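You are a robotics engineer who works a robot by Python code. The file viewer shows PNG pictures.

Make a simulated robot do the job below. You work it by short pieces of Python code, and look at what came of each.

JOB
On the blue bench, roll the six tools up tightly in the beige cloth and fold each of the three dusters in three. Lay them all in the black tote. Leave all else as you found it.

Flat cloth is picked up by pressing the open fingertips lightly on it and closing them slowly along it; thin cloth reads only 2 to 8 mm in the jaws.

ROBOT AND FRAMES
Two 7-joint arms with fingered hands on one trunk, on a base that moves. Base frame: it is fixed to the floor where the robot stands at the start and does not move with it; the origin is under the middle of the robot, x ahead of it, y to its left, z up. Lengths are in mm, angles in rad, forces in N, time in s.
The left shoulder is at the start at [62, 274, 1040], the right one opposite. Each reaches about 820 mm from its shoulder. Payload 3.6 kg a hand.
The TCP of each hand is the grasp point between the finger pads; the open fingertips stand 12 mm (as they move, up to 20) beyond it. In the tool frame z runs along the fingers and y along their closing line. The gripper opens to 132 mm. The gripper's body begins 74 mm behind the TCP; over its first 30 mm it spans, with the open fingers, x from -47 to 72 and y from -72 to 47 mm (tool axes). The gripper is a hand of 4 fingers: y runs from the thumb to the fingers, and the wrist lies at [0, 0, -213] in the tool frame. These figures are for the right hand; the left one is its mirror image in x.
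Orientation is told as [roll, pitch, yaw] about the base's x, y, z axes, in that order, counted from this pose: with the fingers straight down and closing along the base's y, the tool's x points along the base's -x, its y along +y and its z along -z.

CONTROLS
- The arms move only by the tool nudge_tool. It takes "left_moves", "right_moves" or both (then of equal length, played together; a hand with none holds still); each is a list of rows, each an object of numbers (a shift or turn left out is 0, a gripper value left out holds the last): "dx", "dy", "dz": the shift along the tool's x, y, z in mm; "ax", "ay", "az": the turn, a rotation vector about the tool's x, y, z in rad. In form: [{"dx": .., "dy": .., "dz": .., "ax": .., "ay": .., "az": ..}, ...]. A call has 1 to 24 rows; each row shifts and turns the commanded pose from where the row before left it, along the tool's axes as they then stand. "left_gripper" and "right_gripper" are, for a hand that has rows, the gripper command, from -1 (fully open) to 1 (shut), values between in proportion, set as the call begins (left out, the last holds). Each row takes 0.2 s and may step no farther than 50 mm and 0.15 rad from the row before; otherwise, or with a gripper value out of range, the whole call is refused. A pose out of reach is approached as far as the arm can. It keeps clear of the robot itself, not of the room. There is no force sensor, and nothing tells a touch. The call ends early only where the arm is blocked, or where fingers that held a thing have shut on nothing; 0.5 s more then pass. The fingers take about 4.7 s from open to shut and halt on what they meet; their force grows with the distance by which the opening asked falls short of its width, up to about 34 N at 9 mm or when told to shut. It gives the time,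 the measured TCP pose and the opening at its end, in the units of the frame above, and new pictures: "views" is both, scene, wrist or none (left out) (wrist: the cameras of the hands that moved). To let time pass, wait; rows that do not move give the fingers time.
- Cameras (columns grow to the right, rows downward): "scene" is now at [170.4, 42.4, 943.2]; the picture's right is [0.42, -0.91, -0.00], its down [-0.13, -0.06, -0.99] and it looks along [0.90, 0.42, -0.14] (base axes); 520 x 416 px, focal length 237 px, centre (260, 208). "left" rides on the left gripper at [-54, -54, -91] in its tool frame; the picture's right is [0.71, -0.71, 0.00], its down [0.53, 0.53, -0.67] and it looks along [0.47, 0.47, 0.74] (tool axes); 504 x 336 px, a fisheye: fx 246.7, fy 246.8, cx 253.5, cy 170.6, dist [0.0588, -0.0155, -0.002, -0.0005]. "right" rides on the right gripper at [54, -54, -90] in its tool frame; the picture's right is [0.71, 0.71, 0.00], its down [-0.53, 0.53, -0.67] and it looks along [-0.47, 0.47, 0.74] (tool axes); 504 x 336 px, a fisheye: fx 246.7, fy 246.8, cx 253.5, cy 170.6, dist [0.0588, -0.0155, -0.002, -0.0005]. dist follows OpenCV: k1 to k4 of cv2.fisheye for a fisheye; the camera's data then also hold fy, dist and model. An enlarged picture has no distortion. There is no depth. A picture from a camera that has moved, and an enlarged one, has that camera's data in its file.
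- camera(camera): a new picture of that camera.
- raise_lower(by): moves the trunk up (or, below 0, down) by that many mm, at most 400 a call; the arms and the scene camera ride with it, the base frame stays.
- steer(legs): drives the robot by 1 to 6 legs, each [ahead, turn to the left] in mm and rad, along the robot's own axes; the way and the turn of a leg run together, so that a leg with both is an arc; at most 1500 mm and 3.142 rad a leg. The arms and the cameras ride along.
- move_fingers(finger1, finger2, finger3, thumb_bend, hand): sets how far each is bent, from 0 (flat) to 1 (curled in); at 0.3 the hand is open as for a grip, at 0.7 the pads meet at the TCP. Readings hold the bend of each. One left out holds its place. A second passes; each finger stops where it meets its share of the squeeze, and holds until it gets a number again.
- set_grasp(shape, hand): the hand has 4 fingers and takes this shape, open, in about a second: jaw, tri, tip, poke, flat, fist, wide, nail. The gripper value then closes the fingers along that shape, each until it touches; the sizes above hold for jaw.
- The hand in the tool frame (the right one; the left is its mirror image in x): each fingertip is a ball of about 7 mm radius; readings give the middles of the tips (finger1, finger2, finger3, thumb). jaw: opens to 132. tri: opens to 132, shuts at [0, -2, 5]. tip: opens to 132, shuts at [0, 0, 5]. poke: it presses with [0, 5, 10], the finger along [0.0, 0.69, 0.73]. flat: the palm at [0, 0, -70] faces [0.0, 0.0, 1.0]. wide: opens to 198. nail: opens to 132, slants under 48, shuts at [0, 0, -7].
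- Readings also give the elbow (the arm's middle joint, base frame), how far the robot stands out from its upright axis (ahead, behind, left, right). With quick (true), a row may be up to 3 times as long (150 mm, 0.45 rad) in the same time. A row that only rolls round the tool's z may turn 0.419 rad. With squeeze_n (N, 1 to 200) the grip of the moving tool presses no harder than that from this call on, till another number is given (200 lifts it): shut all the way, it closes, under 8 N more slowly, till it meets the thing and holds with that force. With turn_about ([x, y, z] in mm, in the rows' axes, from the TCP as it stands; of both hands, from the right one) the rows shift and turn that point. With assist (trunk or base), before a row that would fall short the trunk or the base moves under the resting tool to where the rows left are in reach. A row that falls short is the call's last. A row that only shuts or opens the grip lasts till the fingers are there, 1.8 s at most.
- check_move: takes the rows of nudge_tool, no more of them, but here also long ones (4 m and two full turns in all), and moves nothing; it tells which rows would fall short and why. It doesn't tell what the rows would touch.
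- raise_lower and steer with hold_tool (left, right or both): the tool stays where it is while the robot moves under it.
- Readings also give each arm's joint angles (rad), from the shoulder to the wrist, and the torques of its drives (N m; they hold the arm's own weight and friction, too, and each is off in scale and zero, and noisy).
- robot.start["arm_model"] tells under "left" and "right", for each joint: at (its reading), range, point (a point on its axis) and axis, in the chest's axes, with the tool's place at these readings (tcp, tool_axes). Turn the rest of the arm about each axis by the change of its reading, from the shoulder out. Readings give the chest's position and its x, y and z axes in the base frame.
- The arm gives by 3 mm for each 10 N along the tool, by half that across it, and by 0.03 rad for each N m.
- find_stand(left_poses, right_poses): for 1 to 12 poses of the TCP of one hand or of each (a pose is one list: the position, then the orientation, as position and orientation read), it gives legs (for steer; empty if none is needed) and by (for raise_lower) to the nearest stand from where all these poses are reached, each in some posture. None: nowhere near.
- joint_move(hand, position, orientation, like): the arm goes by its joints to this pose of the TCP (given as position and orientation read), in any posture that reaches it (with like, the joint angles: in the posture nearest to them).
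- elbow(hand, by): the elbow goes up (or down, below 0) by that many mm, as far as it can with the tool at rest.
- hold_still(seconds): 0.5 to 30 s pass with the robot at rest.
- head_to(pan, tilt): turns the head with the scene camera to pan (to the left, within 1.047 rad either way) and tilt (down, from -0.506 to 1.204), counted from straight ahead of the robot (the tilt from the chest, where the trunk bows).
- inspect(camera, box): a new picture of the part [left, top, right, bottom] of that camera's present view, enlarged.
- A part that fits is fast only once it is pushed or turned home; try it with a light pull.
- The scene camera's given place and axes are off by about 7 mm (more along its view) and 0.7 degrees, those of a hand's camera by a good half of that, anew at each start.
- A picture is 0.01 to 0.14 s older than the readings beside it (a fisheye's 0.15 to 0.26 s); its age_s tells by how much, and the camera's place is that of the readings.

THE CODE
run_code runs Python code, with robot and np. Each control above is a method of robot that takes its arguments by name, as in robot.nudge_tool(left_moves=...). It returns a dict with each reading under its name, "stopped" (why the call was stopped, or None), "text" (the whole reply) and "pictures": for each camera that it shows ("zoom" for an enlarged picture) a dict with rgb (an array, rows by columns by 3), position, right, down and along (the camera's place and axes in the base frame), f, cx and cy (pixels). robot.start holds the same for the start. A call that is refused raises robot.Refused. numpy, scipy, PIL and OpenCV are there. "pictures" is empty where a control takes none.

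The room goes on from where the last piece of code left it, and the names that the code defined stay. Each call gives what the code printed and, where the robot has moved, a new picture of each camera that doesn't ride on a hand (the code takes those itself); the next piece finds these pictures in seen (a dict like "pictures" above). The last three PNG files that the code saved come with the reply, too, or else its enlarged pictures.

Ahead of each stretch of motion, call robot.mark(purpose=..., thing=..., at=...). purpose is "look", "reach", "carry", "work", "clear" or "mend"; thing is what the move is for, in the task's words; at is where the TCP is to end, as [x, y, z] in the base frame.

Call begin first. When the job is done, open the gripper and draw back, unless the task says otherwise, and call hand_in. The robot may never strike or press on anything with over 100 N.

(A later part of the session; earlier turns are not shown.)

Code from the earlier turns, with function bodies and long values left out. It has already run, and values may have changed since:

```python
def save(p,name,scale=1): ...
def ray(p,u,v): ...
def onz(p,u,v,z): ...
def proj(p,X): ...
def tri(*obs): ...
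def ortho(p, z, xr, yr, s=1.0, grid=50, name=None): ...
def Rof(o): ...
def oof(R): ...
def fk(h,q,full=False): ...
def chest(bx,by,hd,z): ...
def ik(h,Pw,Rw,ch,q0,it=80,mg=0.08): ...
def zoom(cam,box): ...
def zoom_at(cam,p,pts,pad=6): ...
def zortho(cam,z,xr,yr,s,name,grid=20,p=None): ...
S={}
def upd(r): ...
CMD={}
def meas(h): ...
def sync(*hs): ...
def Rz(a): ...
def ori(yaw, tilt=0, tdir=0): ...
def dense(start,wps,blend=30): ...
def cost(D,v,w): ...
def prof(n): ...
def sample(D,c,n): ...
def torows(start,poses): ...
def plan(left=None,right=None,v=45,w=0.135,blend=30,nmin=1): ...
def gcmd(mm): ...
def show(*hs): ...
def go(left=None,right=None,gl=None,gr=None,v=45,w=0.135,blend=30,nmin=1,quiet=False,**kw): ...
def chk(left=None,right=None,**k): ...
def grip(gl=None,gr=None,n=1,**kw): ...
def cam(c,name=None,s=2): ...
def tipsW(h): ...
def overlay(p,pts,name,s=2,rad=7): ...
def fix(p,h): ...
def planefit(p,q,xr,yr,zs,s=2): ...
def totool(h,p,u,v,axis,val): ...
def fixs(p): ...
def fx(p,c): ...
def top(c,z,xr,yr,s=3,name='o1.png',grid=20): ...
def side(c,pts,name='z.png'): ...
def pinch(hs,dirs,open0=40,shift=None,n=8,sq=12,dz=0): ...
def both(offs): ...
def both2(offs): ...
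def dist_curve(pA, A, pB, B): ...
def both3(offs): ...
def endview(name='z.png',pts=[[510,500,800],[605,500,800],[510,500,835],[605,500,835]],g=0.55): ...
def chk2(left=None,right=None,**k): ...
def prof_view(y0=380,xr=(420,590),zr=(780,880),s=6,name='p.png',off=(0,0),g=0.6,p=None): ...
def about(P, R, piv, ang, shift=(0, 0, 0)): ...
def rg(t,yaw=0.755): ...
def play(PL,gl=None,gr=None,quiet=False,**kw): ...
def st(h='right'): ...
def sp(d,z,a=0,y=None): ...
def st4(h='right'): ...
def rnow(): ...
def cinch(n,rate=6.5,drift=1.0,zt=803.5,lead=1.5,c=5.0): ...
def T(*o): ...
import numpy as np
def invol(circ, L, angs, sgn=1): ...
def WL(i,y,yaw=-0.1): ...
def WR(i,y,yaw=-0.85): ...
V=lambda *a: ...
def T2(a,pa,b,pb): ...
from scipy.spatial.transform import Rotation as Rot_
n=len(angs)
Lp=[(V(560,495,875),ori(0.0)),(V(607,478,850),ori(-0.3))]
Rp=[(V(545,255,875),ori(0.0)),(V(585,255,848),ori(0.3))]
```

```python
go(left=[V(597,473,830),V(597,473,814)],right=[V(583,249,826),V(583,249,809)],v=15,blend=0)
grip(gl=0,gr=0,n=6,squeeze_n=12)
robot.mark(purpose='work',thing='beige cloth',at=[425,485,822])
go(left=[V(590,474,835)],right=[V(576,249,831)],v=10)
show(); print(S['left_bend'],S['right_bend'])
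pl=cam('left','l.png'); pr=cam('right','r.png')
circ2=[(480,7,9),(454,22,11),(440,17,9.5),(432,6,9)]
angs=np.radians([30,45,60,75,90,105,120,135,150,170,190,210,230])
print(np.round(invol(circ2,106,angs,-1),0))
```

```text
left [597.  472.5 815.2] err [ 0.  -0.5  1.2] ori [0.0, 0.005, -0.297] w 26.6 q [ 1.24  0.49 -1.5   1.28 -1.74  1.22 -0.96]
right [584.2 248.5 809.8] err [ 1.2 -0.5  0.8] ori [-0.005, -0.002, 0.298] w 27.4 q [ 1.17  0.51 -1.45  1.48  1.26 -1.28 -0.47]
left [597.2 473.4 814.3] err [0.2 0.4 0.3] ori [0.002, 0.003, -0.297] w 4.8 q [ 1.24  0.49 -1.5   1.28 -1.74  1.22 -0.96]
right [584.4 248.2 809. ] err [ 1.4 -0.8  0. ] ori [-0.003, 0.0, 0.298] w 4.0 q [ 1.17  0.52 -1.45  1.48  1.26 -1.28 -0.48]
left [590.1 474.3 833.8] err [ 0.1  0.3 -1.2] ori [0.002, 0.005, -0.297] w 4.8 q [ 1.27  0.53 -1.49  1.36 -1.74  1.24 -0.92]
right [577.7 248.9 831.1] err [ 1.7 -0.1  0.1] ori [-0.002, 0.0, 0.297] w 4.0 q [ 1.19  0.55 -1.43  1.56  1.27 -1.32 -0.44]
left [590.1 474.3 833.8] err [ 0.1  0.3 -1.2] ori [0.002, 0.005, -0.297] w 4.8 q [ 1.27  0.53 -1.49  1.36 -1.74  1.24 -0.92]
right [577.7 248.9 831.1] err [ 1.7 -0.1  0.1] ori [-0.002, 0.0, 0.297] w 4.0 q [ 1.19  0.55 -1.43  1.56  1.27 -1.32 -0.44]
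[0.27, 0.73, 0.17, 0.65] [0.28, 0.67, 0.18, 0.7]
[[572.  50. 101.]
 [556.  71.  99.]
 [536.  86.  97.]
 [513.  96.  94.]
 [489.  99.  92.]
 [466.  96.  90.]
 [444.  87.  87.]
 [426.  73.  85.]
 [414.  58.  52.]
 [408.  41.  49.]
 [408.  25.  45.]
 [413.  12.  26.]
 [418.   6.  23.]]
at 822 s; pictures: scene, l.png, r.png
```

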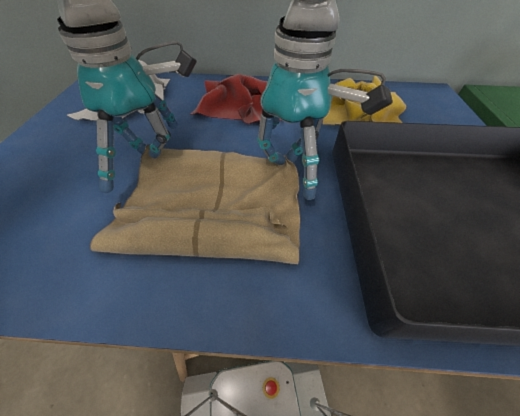

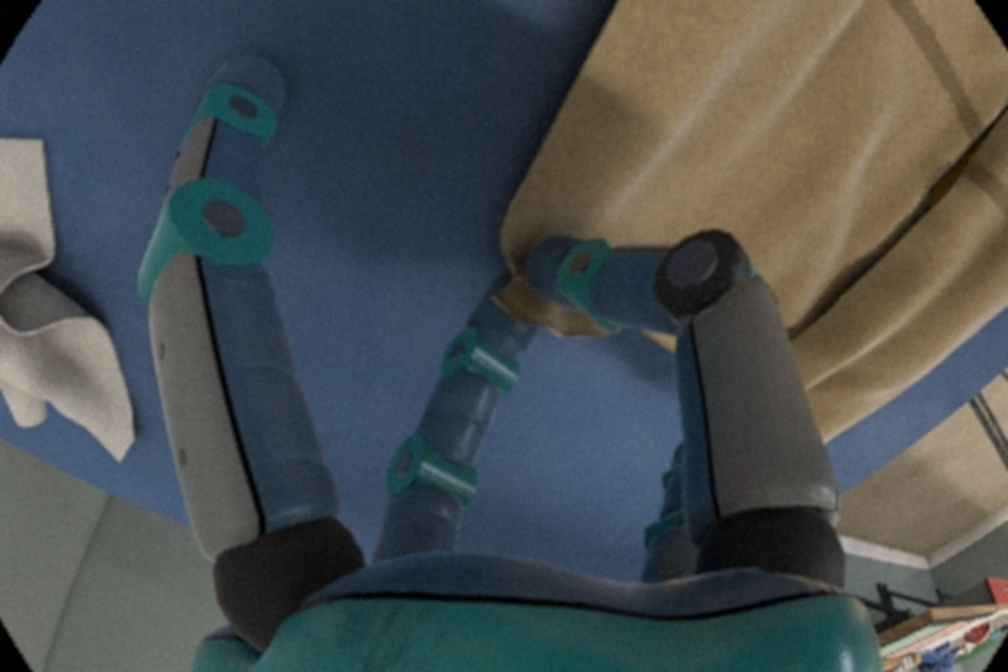

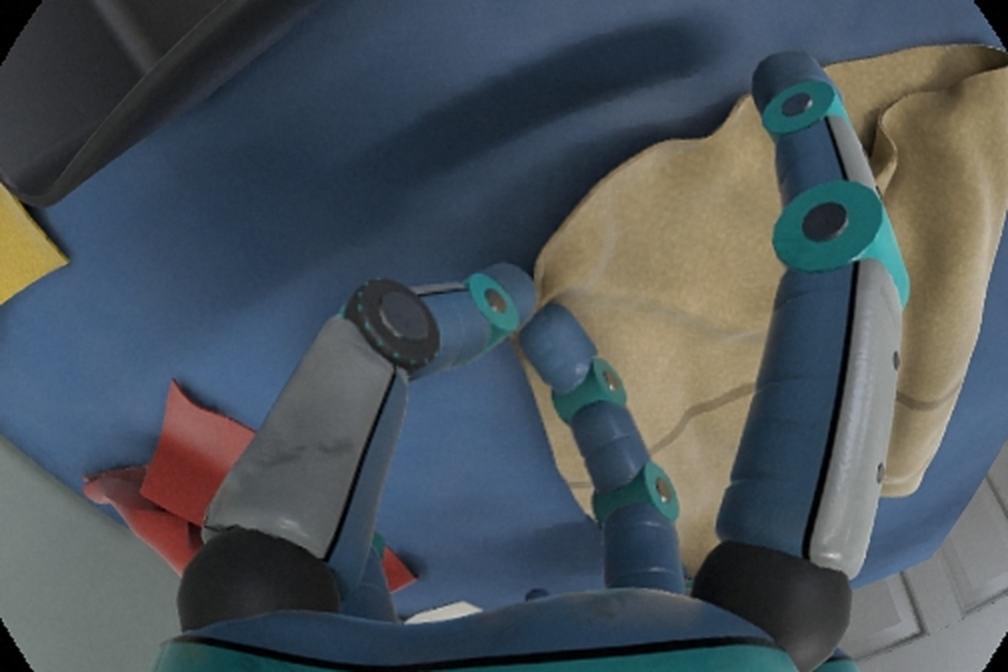

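```python
def farpath(angs,LL=106,LR=106):
    IL=invol(circ2,LL,np.radians(angs),-1); IR=invol(circ2,LR,np.radians(angs),-1)
    Lp=[];Rp=[]
    for a,l,r in zip(angs,IL,IR):
        t=min(1,(a-15)/120)
        Lp.append((V(l[0]+8,474+10*t,807.5+l[1]),ori(-0.3+0.4*min(1,a/170))))
        Rp.append((V(r[0]-9+2*t,249+4*t,803+r[1]),ori(0.3-0.4*min(1,a/170))))
    return Lp,Rp
Lp,Rp=farpath([30,45,60,75,90,105,120])
print(chk2(Lp,Rp))
go(left=Lp,right=Rp,v=14,blend=8)
show()
p=cam('scene','sc.png'); pl=cam('left','l.png'); pr=cam('right','r.png')
```

```text
every row is in reach
left [452.9 482.7 894.3] err [ 0.7 -0.1 -0.2] ori [0.005, 0.003, -0.017] w 4.8 q [ 1.27  0.82 -1.48  2.08 -1.83  1.35 -0.2 ]
right [438.3 252.8 889.6] err [ 1.3  0.3 -0.4] ori [0.0, 0.004, 0.019] w 4.0 q [ 1.19  0.56 -1.4   2.1   1.22 -1.52  0.33]
left [452.9 482.7 894.3] err [ 0.7 -0.1 -0.2] ori [0.005, 0.003, -0.017] w 4.8 q [ 1.27  0.82 -1.48  2.08 -1.83  1.35 -0.2 ]
right [438.3 252.8 889.6] err [ 1.3  0.3 -0.4] ori [0.0, 0.004, 0.019] w 4.0 q [ 1.19  0.56 -1.4   2.1   1.22 -1.52  0.33]
at 826 s; pictures: scene, sc.png, l.png, r.png
```

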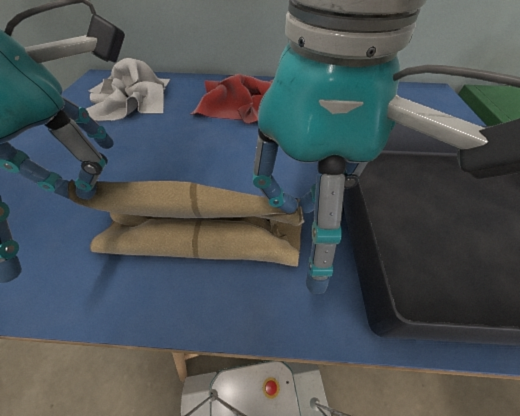

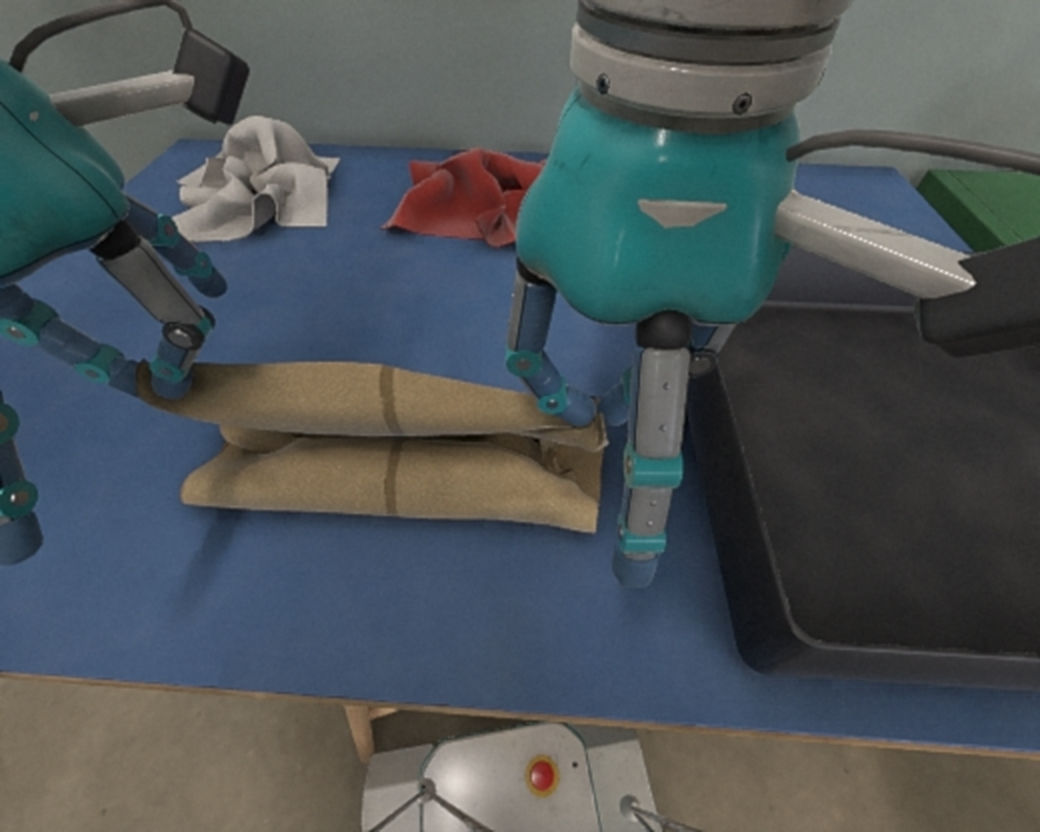

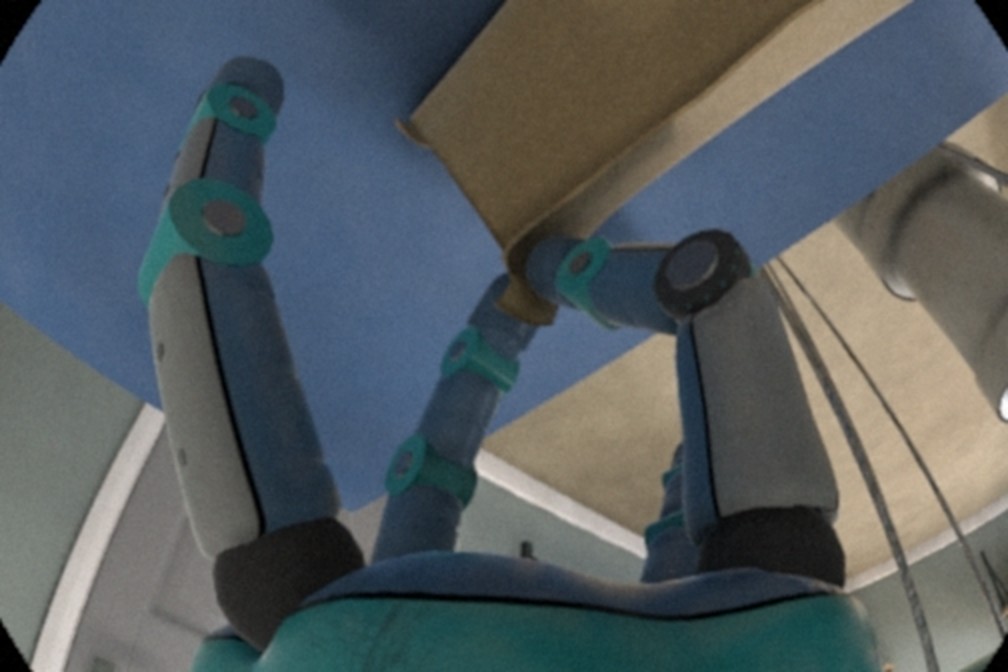

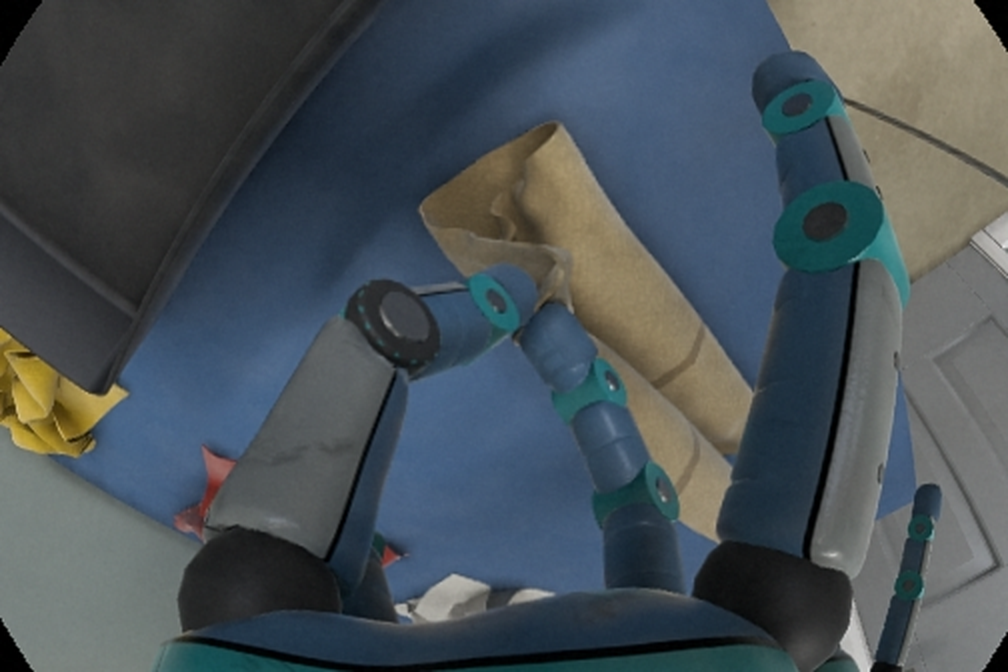

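```python
Lp,Rp=farpath([135,150,170,185],107,107)
print(np.round([p[0] for p in Lp]),np.round([p[0] for p in Rp]))
go(left=Lp,right=Rp,v=12,blend=6)
show()
top('scene',815,(370,540),(220,530),3.3,'top_s.png',10)
pl=cam('left','l.png'); pr=cam('right','r.png')
```

```text
[[434. 484. 882.]
 [421. 484. 866.]
 [415. 484. 849.]
 [415. 484. 836.]] [[419. 253. 877.]
 [406. 253. 861.]
 [400. 253. 844.]
 [400. 253. 832.]]
left [414.8 483.6 836.3] err [ 0.2 -0.4 -0.1] ori [0.002, 0.009, 0.098] w 4.8 q [ 1.15  0.79 -1.57  2.12 -2.01  1.3  -0.  ]
right [400.3 252.8 831.8] err [ 0.7 -0.2 -0.1] ori [0.002, 0.001, -0.098] w 4.0 q [ 1.09  0.49 -1.52  2.1   1.04 -1.48  0.53]
left [414.8 483.6 836.3] err [ 0.2 -0.4 -0.1] ori [0.002, 0.009, 0.098] w 4.8 q [ 1.15  0.79 -1.57  2.12 -2.01  1.3  -0.  ]
right [400.3 252.8 831.8] err [ 0.7 -0.2 -0.1] ori [0.002, 0.001, -0.098] w 4.0 q [ 1.09  0.49 -1.52  2.1   1.04 -1.48  0.53]
at 828 s; pictures: scene, top_s.png, l.png, r.png
```

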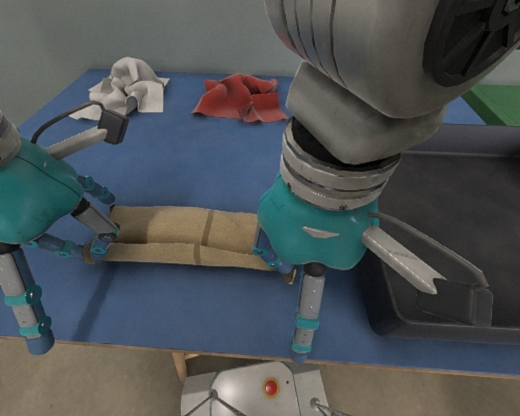

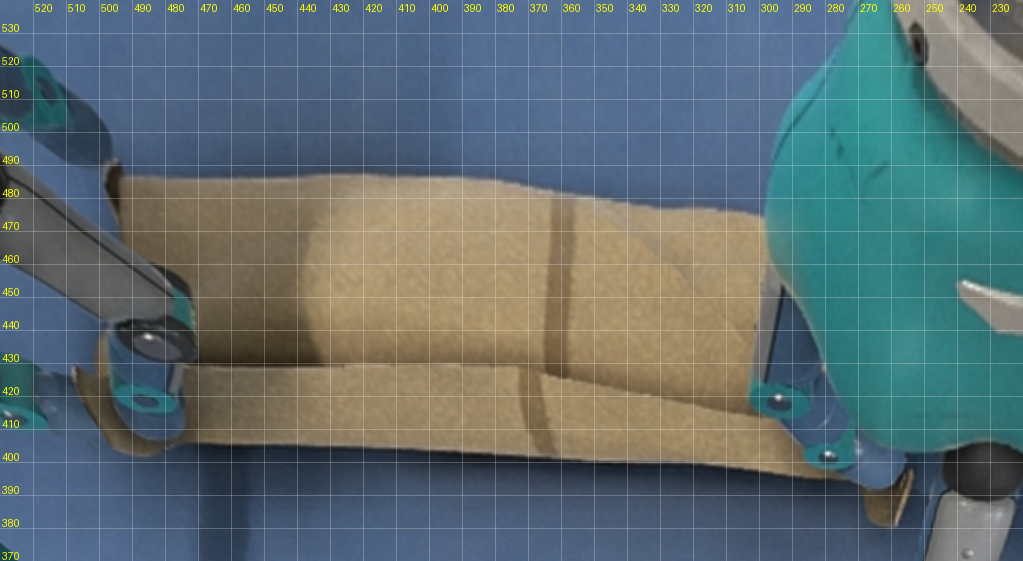

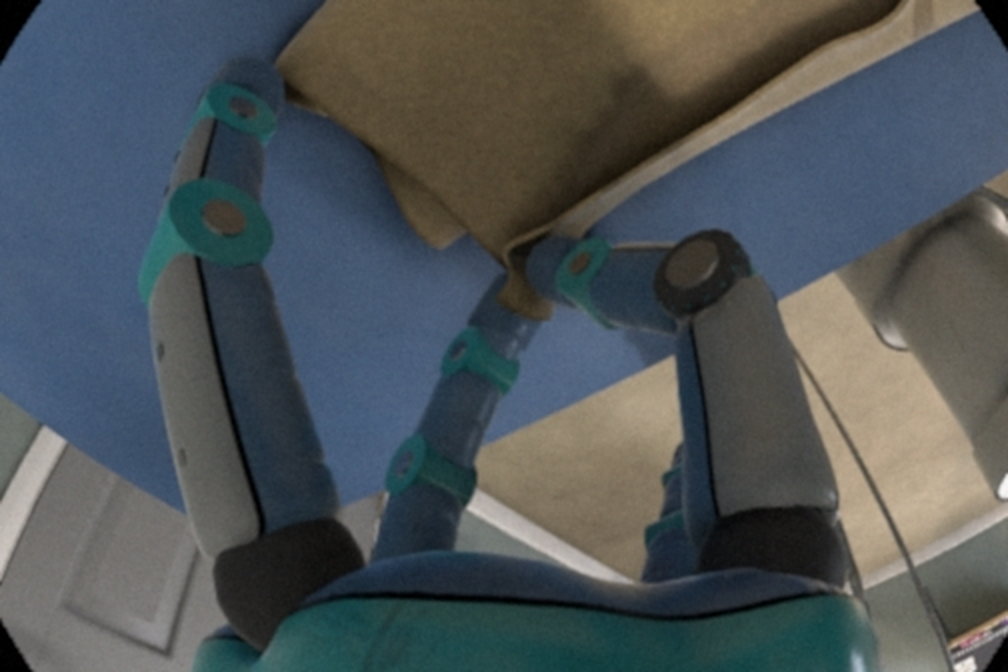

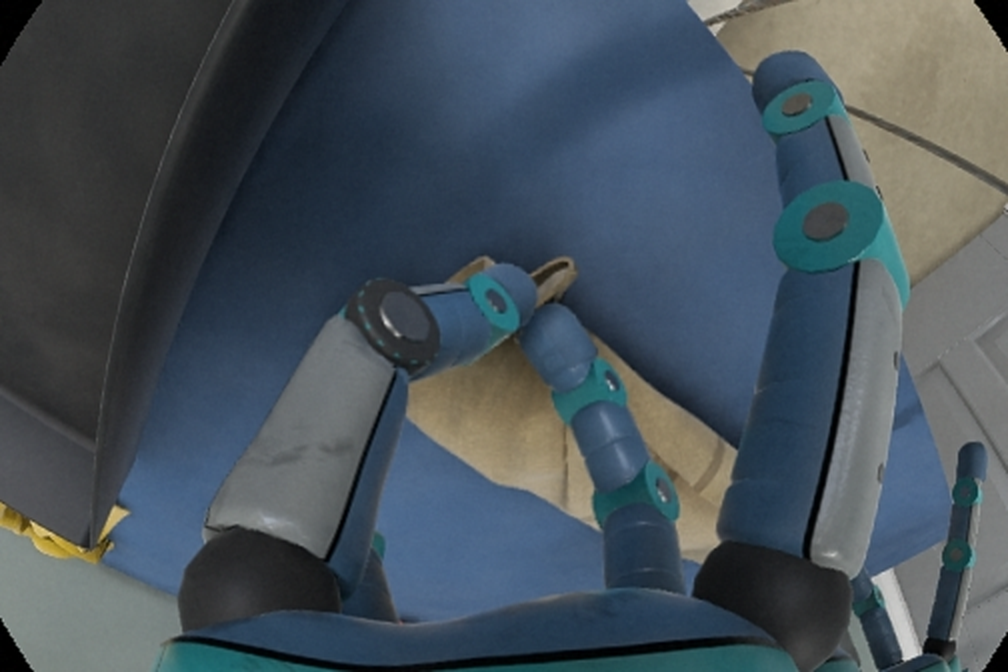

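```python
go(left=[(V(410,486,828),ori(-0.05)),(V(403,487,819),ori(-0.25))],right=[(V(394,252,823),ori(0.0)),(V(387,252,814),ori(0.2))],v=5,blend=4)
show()
top('scene',815,(360,540),(220,530),3.3,'top_s.png',10)
pl=cam('left','l.png'); pr=cam('right','r.png')
```

```text
left [403.1 486.6 818.5] err [ 0.1 -0.4 -0.5] ori [-0.004, 0.008, -0.248] w 4.8 q [ 1.15  0.79 -1.65  2.13 -2.06  1.24 -0.31]
right [388.4 252.  813.7] err [ 1.4  0.  -0.3] ori [0.003, -0.002, 0.199] w 4.0 q [ 1.1   0.47 -1.61  2.09  1.   -1.41  0.29]
left [403.1 486.6 818.5] err [ 0.1 -0.4 -0.5] ori [-0.004, 0.008, -0.248] w 4.8 q [ 1.15  0.79 -1.65  2.13 -2.06  1.24 -0.31]
right [388.4 252.  813.7] err [ 1.4  0.  -0.3] ori [0.003, -0.002, 0.199] w 4.0 q [ 1.1   0.47 -1.61  2.09  1.   -1.41  0.29]
at 830 s; pictures: scene, top_s.png, l.png, r.png
```

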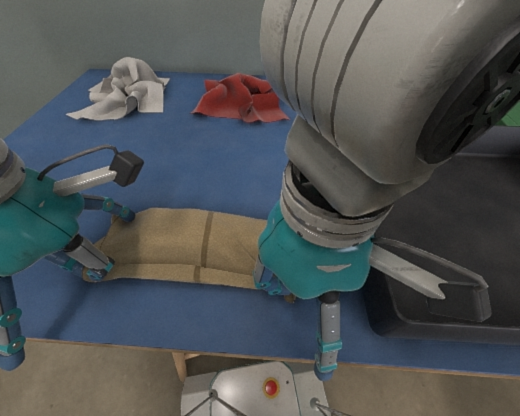

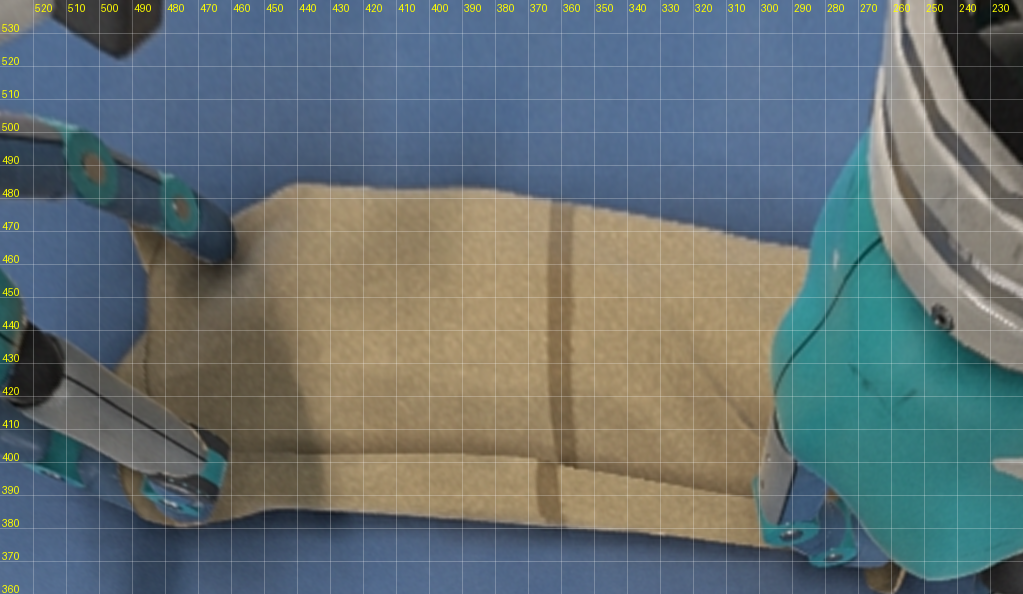

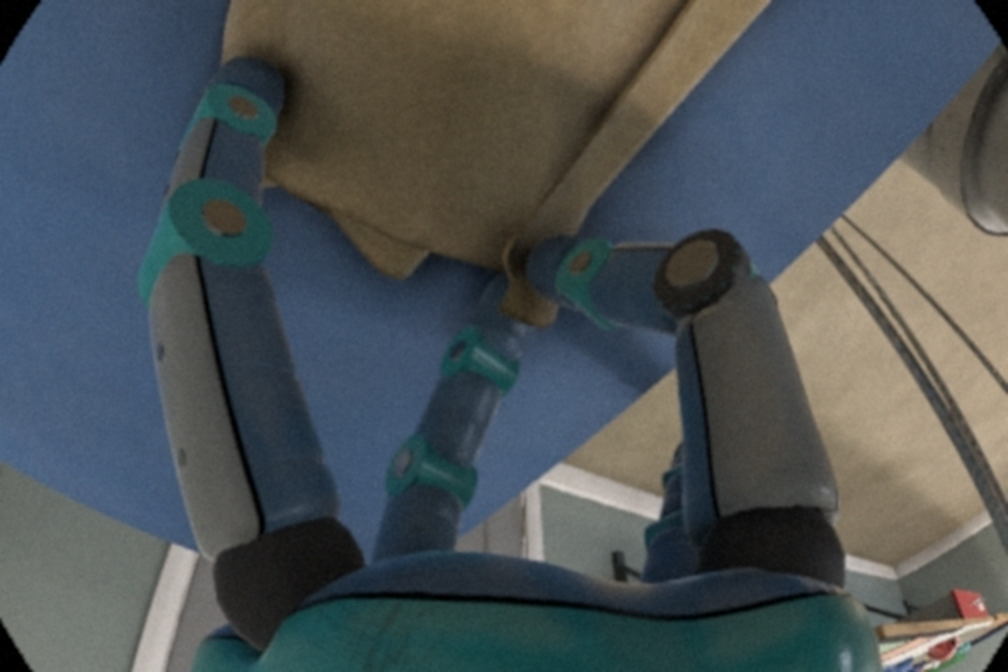

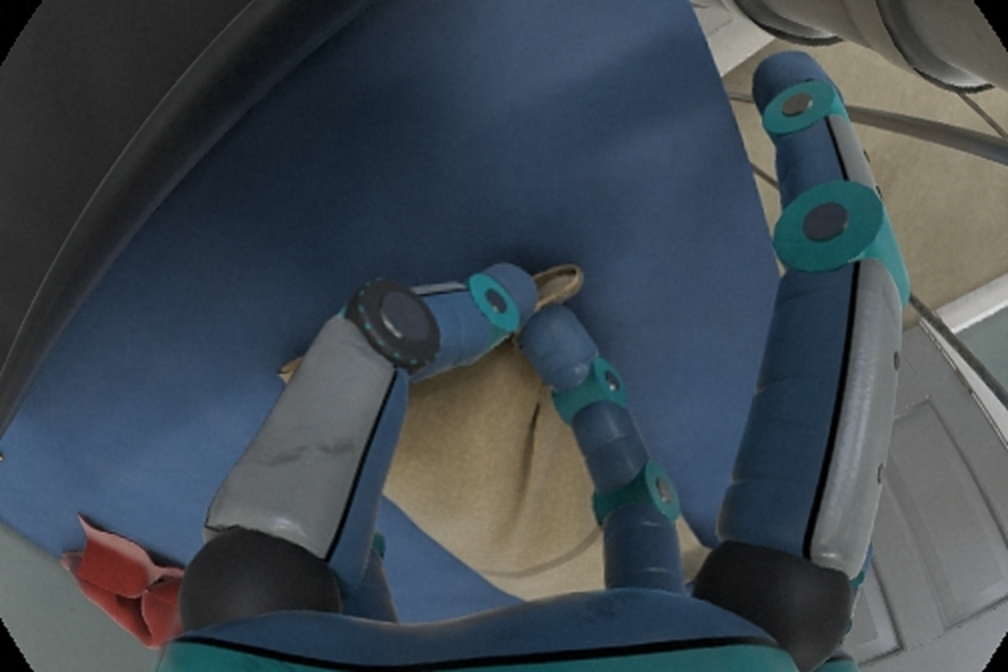

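```python
robot.mark(purpose='clear',thing='beige cloth',at=[400,520,880])
grip(gl=22,gr=22,n=2)
go(left=[V(392,489,818),V(385,497,830),(V(400,530,880),ori(0.3))],right=[V(376,251,813),V(369,246,826),(V(390,235,890),ori(-0.2))],v=16,blend=6)
show()
top('scene',815,(350,530),(220,530),3.3,'top_s.png',10)
pl=cam('left','l.png'); pr=cam('right','r.png')
```

```text
left [403.7 487.4 818.8] err [ 0.7  0.4 -0.2] ori [0.0, 0.009, -0.248] w 24.6 q [ 1.16  0.79 -1.65  2.13 -2.06  1.24 -0.31]
right [388.1 251.1 813.3] err [ 1.1 -0.9 -0.7] ori [0.001, 0.0, 0.199] w 22.0 q [ 1.1   0.47 -1.61  2.09  1.   -1.42  0.29]
left [400.6 530.3 880.6] err [0.6 0.3 0.6] ori [0.002, 0.005, 0.296] w 24.6 q [ 1.17  1.   -1.52  2.28 -1.94  1.31  0.13]
right [390.7 234.  889.2] err [ 0.7 -1.  -0.8] ori [-0.002, -0.002, -0.197] w 22.0 q [ 1.13  0.56 -1.42  2.26  1.14 -1.58  0.7 ]
left [400.6 530.3 880.6] err [0.6 0.3 0.6] ori [0.002, 0.005, 0.296] w 24.6 q [ 1.17  1.   -1.52  2.28 -1.94  1.31  0.13]
right [390.7 234.  889.2] err [ 0.7 -1.  -0.8] ori [-0.002, -0.002, -0.197] w 22.0 q [ 1.13  0.56 -1.42  2.26  1.14 -1.58  0.7 ]
at 834 s; pictures: scene, top_s.png, l.png, r.png
```

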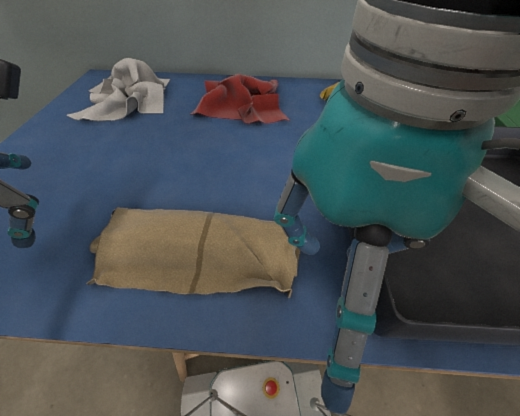

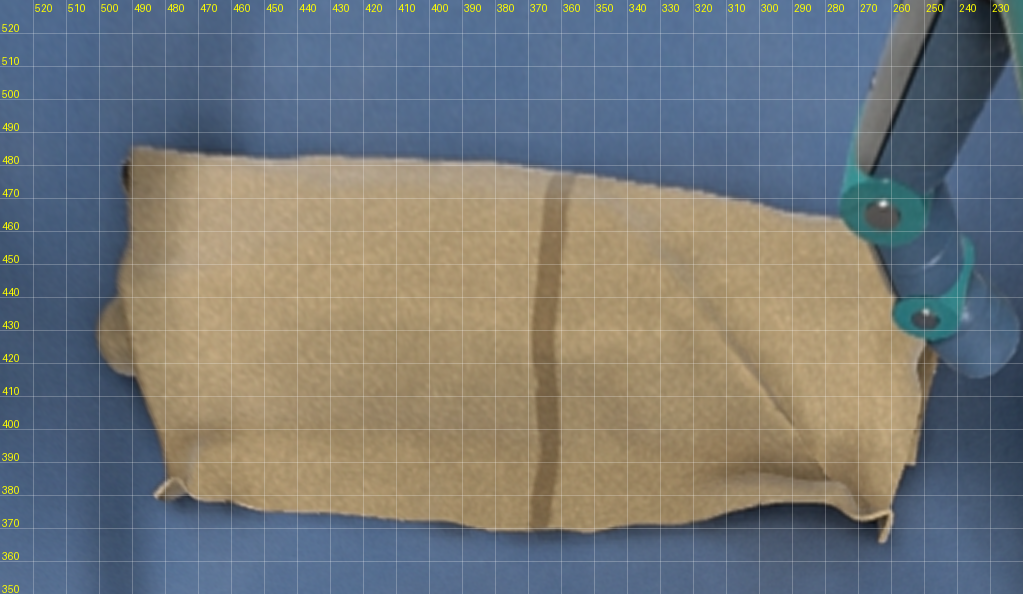

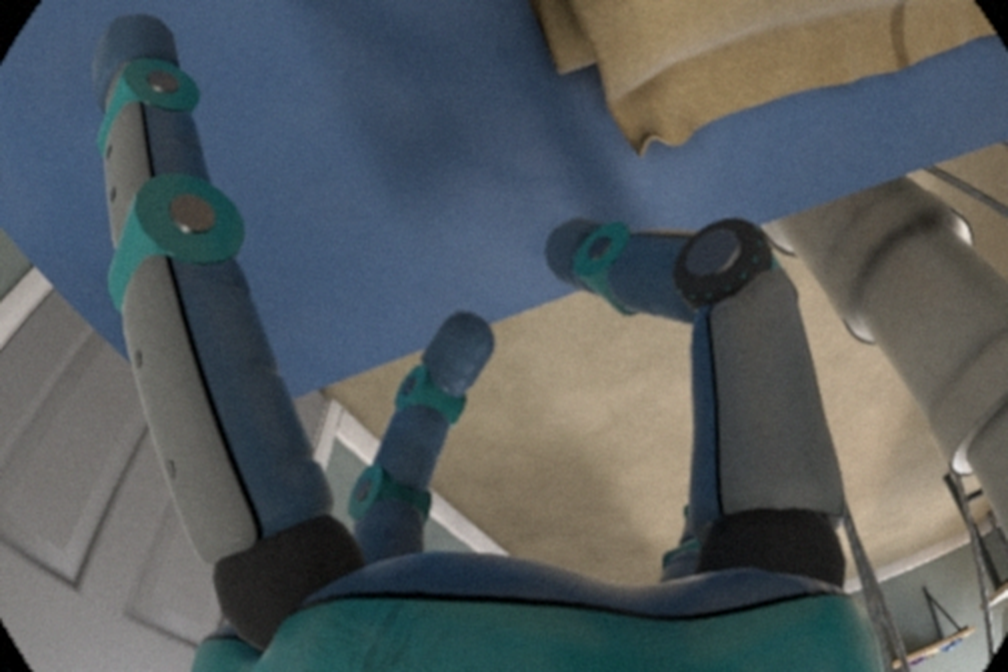

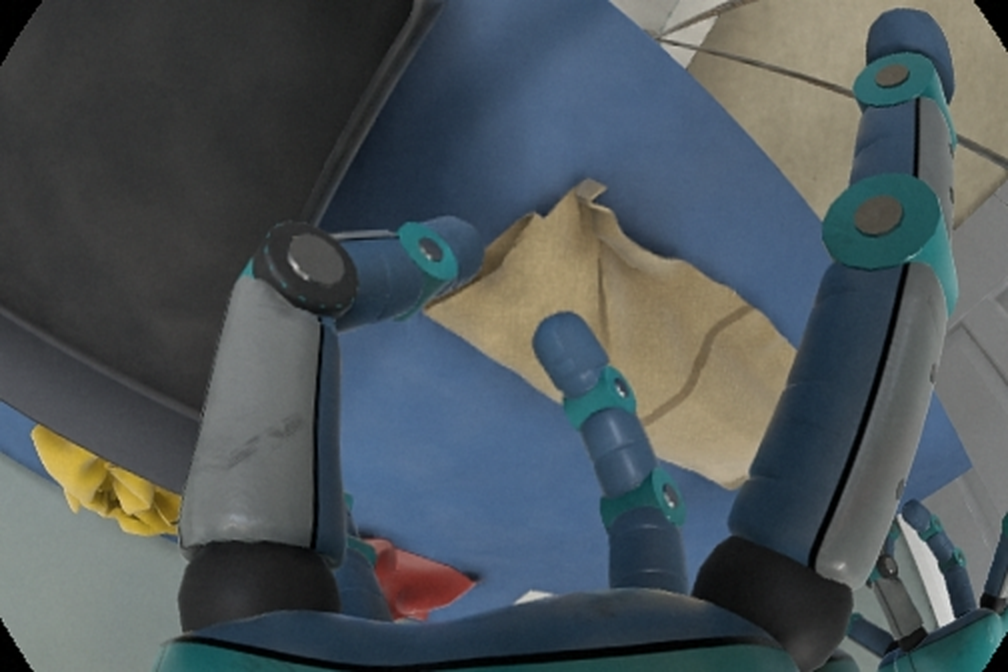

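```python
print(S['left_bend'],S['right_bend'])
RLc=ori(1.22); RRc=ori(1.07)
Lpick=[(V(455,468,870),RLc),(V(455,468,815),RLc)]
Rpick=[(V(441,266,870),RRc),(V(441,266,810),RRc)]
print('pick',chk2(Lpick,Rpick))
def lt(x,z=850):
    Lq=[(V(455,468,870),RLc),(V(460,400,925),RLc),(V(x,121,925),RLc),(V(x,121,z),RLc)]
    Rq=[(V(441,266,870),RRc),(V(446,200,925),RRc),(V(x-14,-79,925),RRc),(V(x-14,-79,z),RRc)]
    return Lq,Rq
import inspect as _i
for x in (430,470,520,560):
    try: print(x,chk2(*lt(x)))
    except Exception as e: print(x,e)
```

```text
[0.05, 0.63, 0.06, 0.62] [0.06, 0.63, 0.09, 0.63]
pick every row is in reach
430 left hand would fall short: row 16, 17, 18, 19, 20 (row 16: the arm would meet the robot's body; short by 5.0 mm and 0.0 rad; no clear posture reaches the last pose from here; it does with the tool turned by [-0.489, 0.175, 0.0] rad about the base axes; with assist the robot looks for a place from which the rows are in reach) | right hand would fall short: row 16, 17 (row 16: joint 4, 6 at its end (1 is at the should
470 left hand would fall short: row 16, 17, 18, 19, 20 (row 16: the arm would meet the robot's body; short by 9.0 mm and 0.0 rad; no clear posture reaches the last pose from here; with assist the robot looks for a place from which the rows are in reach)
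520 left hand would fall short: row 17, 18, 19, 20, 21 (row 17: the arm would meet the robot's body; short by 23.0 mm and 0.0 rad; no clear posture reaches the last pose from here; it does with the tool turned by [-0.471, -0.227, 0.0] rad about the base axes; with assist the robot looks for a place from which the rows are in reach)
560 left hand would fall short: row 17, 18, 19, 20, 21 (row 17: the arm would meet the robot's body; short by 34.0 mm and 0.0 rad; no clear posture reaches the last pose from here; with assist the robot looks for a place from which the rows are in reach)
at 834 s; pictures: scene
```

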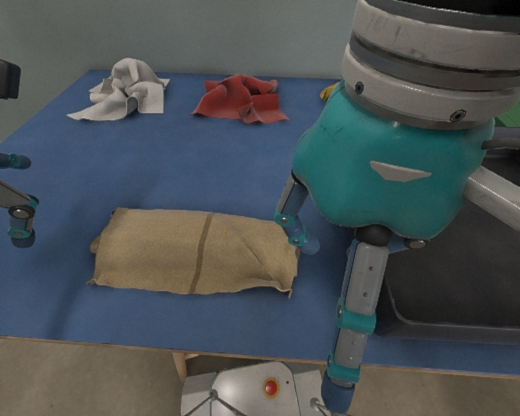

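```python
r=robot.camera(camera='scene')
print(r['text'][:3000])
print([k for k in S])
```

```text
taken
['stopped', 'time', 'left_position', 'left_orientation', 'left_gripper_width', 'left_shape', 'left_bend', 'left_fingertips', 'left_joint angles', 'left_joint torques', 'left_elbow', 'right_position', 'right_orientation', 'right_gripper_width', 'right_shape', 'right_bend', 'right_fingertips', 'right_joint angles', 'right_joint torques', 'right_elbow', 'trunk travel left (down, up)', 'robot x, y, heading', 'stands out', 'chest position', 'chest axes', 'head pan, tilt', "left joints allow a turn about the tool's z of", "right joints allow a turn about the tool's z of", 'right hand out of reach, approached as far as the arm can', 'stopped in row 4 (right hand)']
at 834 s; pictures: none, as the robot has not moved
```

```python
LP=[[455,468,815,0,0,1.22],[440,121,850,0,0,1.22],[445,200,930,0,0,1.22]]
RP_=[[441,266,810,0,0,1.07],[426,-81,850,0,0,1.07],[430,0,930,0,0,1.07]]
r=robot.find_stand(left_poses=LP,right_poses=RP_)
print(r['text'][:1500])
print(robot.start['text'][:2500] if 'text' in robot.start else robot.start.keys())
```

```text
legs: [[0.0, 1.107], [-167.7, 0.0], [0.0, -1.107]]
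by: -300.0
time: 0.0
left_position: [386.5, 290.9, 1016.1]
left_orientation: [-0.005, 0.0, 0.003]
left_gripper_width: 132.0
left_shape: jaw
left_bend: [0.3, 0.3, 0.3, 0.3]
left_fingertips: [[-73.0, 0.0, 5.7], [-0.1, 72.9, 5.5], [73.5, -0.5, 4.9], [0.2, -73.4, 5.5]]
left_joint angles: [2.044, 1.461, -1.414, 1.99, -1.031, 1.705, -0.576]
left_joint torques: [8.25, 1.11, 4.39, -2.05, -0.06, -0.1, -0.17]
left_elbow: [209.0, 515.0, 1176.0]
right_position: [293.7, -15.0, 944.1]
right_orientation: [0.009, -0.002, 0.002]
right_gripper_width: 132.0
right_shape: jaw
right_bend: [0.3, 0.3, 0.3, 0.3]
right_fingertips: [[72.6, 0.7, 5.1], [0.2, 72.3, 5.1], [-71.7, 0.0, 4.8], [-0.5, -72.5, 5.3]]
right_joint angles: [1.923, 0.579, -1.138, 2.033, 1.932, -1.599, 0.325]
right_joint torques: [7.65, 5.08, 4.8, -1.89, 0.05, 0.06, -0.22]
right_elbow: [358.2, -298.1, 1137.9]
trunk travel left (down, up): [-292.0, 384.0]
robot x, y, heading: [-1.2, -5.9, 0.002]
stands out: [470.0, 260.0, 580.0, 360.0]
chest position: [22.4, 0.0, 1014.4]
chest axes: [[0.9947, 0.0, -0.1027], [0.0, 1.0, 0.0], [0.1027, 0.0, 0.9947]]
head pan, tilt: [0.435, 0.143]
at 834 s; pictures: scene
```

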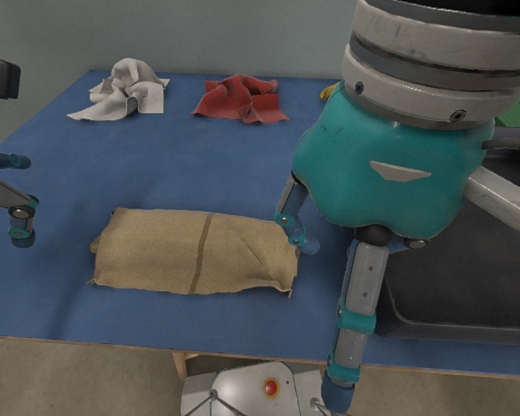

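```python
print(S['robot x, y, heading'],S['stands out'],S['chest position'],S['trunk travel left (down, up)'],S['chest axes'])
def Rz(a): return np.array([[np.cos(a),-np.sin(a),0],[np.sin(a),np.cos(a),0],[0,0,1.]])
def virt(path,bx,by,bh,dz=0):
    cx,cy,ch=S['robot x, y, heading']
    out=[]
    for P,R in path:
        q=Rz(ch-bh)@(P-V(bx,by,dz))+V(cx,cy,0)
        out.append((q,Rz(ch-bh)@R))
    return out
def rowsTo(h,path):
    P,R=CMD[h] if isinstance(CMD[h],(tuple,list)) else (None,None)
    rows=[]
    for Q,RQ in path:
        d=R.T@(Q-P); a=Rot_.from_matrix(R.T@RQ).as_rotvec()
        rows.append(dict(dx=d[0],dy=d[1],dz=d[2],ax=a[0],ay=a[1],az=a[2])); P,R=Q,RQ
    return [{k:float(v) for k,v in r.items()} for r in rows]
print(CMD)
```

```text
[130.9, 278.2, 0.152] [410.0, 250.0, 550.0, 430.0] [133.2, 281.2, 1209.5] [-486.0, 190.0] [[0.9876, 0.1564, -0.0131], [-0.1564, 0.9877, 0.0], [0.013, 0.0021, 0.9999]]
{'left': (array([400., 530., 880.]), array([[-0.955, -0.296,  0.   ],
       [-0.296,  0.955,  0.   ],
       [-0.   ,  0.   , -1.   ]])), 'right': (array([390., 235., 890.]), array([[-0.98 ,  0.199,  0.   ],
       [ 0.199,  0.98 ,  0.   ],
       [ 0.   ,  0.   , -1.   ]]))}
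at 834 s; pictures: none, as the robot has not moved
```

```python
def chkv(Lq,Rq,st,short=True):
    kw={}
    if Lq: kw['left_moves']=rowsTo('left',virt(Lq,*st))
    if Rq: kw['right_moves']=rowsTo('right',virt(Rq,*st))
    try:
        t=robot.check_move(**kw)['text']
    except Exception as e:
        return 'ERR '+str(e)[:150]
    t=t.split('\ntime')[0]
    return t[:260] if short else t
def carry(x=440,z=850,zc=915,yl_=1.22,yr_=1.07):
    A,B=ori(1.22),ori(1.07); A2,B2=ori(yl_),ori(yr_)
    Lq=[(V(455,468,870),A),(V(455,468,815),A),(V(455,460,zc),A),(V(460,290,zc),A2),(V(x+30,121,zc),A2),(V(x,121,z),A2)]
    Rq=[(V(441,266,870),B),(V(441,266,810),B),(V(441,262,zc),B),(V(446,90,zc),B2),(V(x+16,-79,zc),B2),(V(x-14,-79,z),B2)]
    return Lq,Rq
for st in [(131,278,0.152,-60),(131,278,0.0,0),(131,278,-0.15,0),(131,278,-0.25,0),(131,278,-0.25,-50),(110,190,0.0,0),(110,190,0.0,-50),(110,150,0.1,0),(110,150,0.1,-50),(100,120,0.15,-50)]:
    print(st,chkv(*carry(),st)); print()
```

```text
(131, 278, 0.152, -60) left hand would fall short: row 5, 6 (row 5: the arm would meet the robot's body; short by 68.0 mm and 0.0 rad; no clear posture reaches the last pose from here; with assist the robot looks for a place from which the rows are in reach)
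left fingertips at the l

(131, 278, 0.0, 0) left hand would fall short: row 5, 6 (row 5: the arm would meet the robot's body; short by 21.0 mm and 0.0 rad; the last pose is in reach with the trunk moved by -350.0 mm; with assist the robot looks for a place from which the rows are in reach)
left fingerti

(131, 278, -0.15, 0) every row is in reach
left fingertips at the last pose, as now bent (base frame): [[478.0, 316.0, 858.0], [455.0, 221.0, 844.0], [468.0, 125.0, 858.0], [491.0, 220.0, 844.0]]
right fingertips at the last pose, as now bent (base frame): [[502.0, -70.0, 859.0], 

(131, 278, -0.25, 0) every row is in reach
left fingertips at the last pose, as now bent (base frame): [[472.0, 351.0, 859.0], [459.0, 254.0, 844.0], [482.0, 159.0, 858.0], [495.0, 256.0, 844.0]]
right fingertips at the last pose, as now bent (base frame): [[535.0, -31.0, 859.0], 

(131, 278, -0.25, -50) every row is in reach
left fingertips at the last pose, as now bent (base frame): [[472.0, 351.0, 909.0], [459.0, 254.0, 894.0], [482.0, 159.0, 908.0], [495.0, 256.0, 894.0]]
right fingertips at the last pose, as now bent (base frame): [[534.0, -31.0, 909.0], 

(110, 190, 0.0, 0) every row is in reach
left fingertips at the last pose, as now bent (base frame): [[487.0, 354.0, 858.0], [450.0, 264.0, 844.0], [449.0, 166.0, 858.0], [485.0, 257.0, 844.0]]
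right fingertips at the last pose, as now bent (base frame): [[453.0, -31.0, 859.0], 

(110, 190, 0.0, -50) every row is in reach
left fingertips at the last pose, as now bent (base frame): [[487.0, 354.0, 908.0], [450.0, 264.0, 894.0], [449.0, 166.0, 908.0], [486.0, 257.0, 894.0]]
right fingertips at the last pose, as now bent (base frame): [[453.0, -31.0, 909.0], 

(110, 150, 0.1, 0) every row is in reach
left fingertips at the last pose, as now bent (base frame): [[491.0, 358.0, 858.0], [445.0, 272.0, 844.0], [434.0, 175.0, 858.0], [479.0, 261.0, 844.0]]
right fingertips at the last pose, as now bent (base frame): [[419.0, -21.0, 859.0], 

(110, 150, 0.1, -50) every row is in reach
left fingertips at the last pose, as now bent (base frame): [[491.0, 358.0, 908.0], [445.0, 272.0, 894.0], [434.0, 175.0, 908.0], [480.0, 261.0, 894.0]]
right fingertips at the last pose, as now bent (base frame): [[419.0, -21.0, 909.0], 

(100, 120, 0.15, -50) every row is in reach
left fingertips at the last pose, as now bent (base frame): [[504.0, 370.0, 908.0], [455.0, 286.0, 894.0], [439.0, 190.0, 908.0], [488.0, 274.0, 894.0]]
right fingertips at the last pose, as now bent (base frame): [[413.0, -5.0, 909.0], [
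at 834 s; pictures: scene
```

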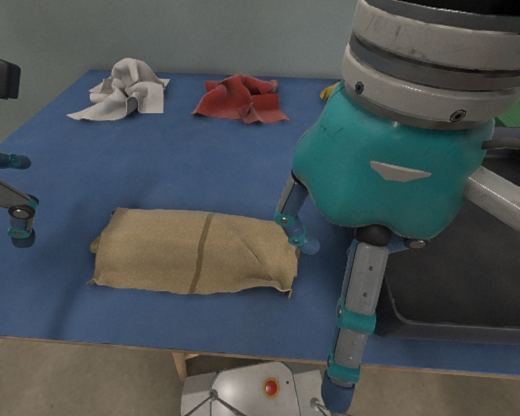

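```python
robot.mark(purpose='look',thing='stool',at=[390,235,890])
upd(robot.head_to(pan=0.0,tilt=1.2))
p=cam('scene','sc.png')
ortho(p,200,(-100,500),(-100,650),1.3,50,'o1.png'); ortho(p,0,(-100,500),(-100,650),1.3,50,'o2.png')
```

```text
at 835 s; pictures: scene, sc.png, o1.png, o2.png
```

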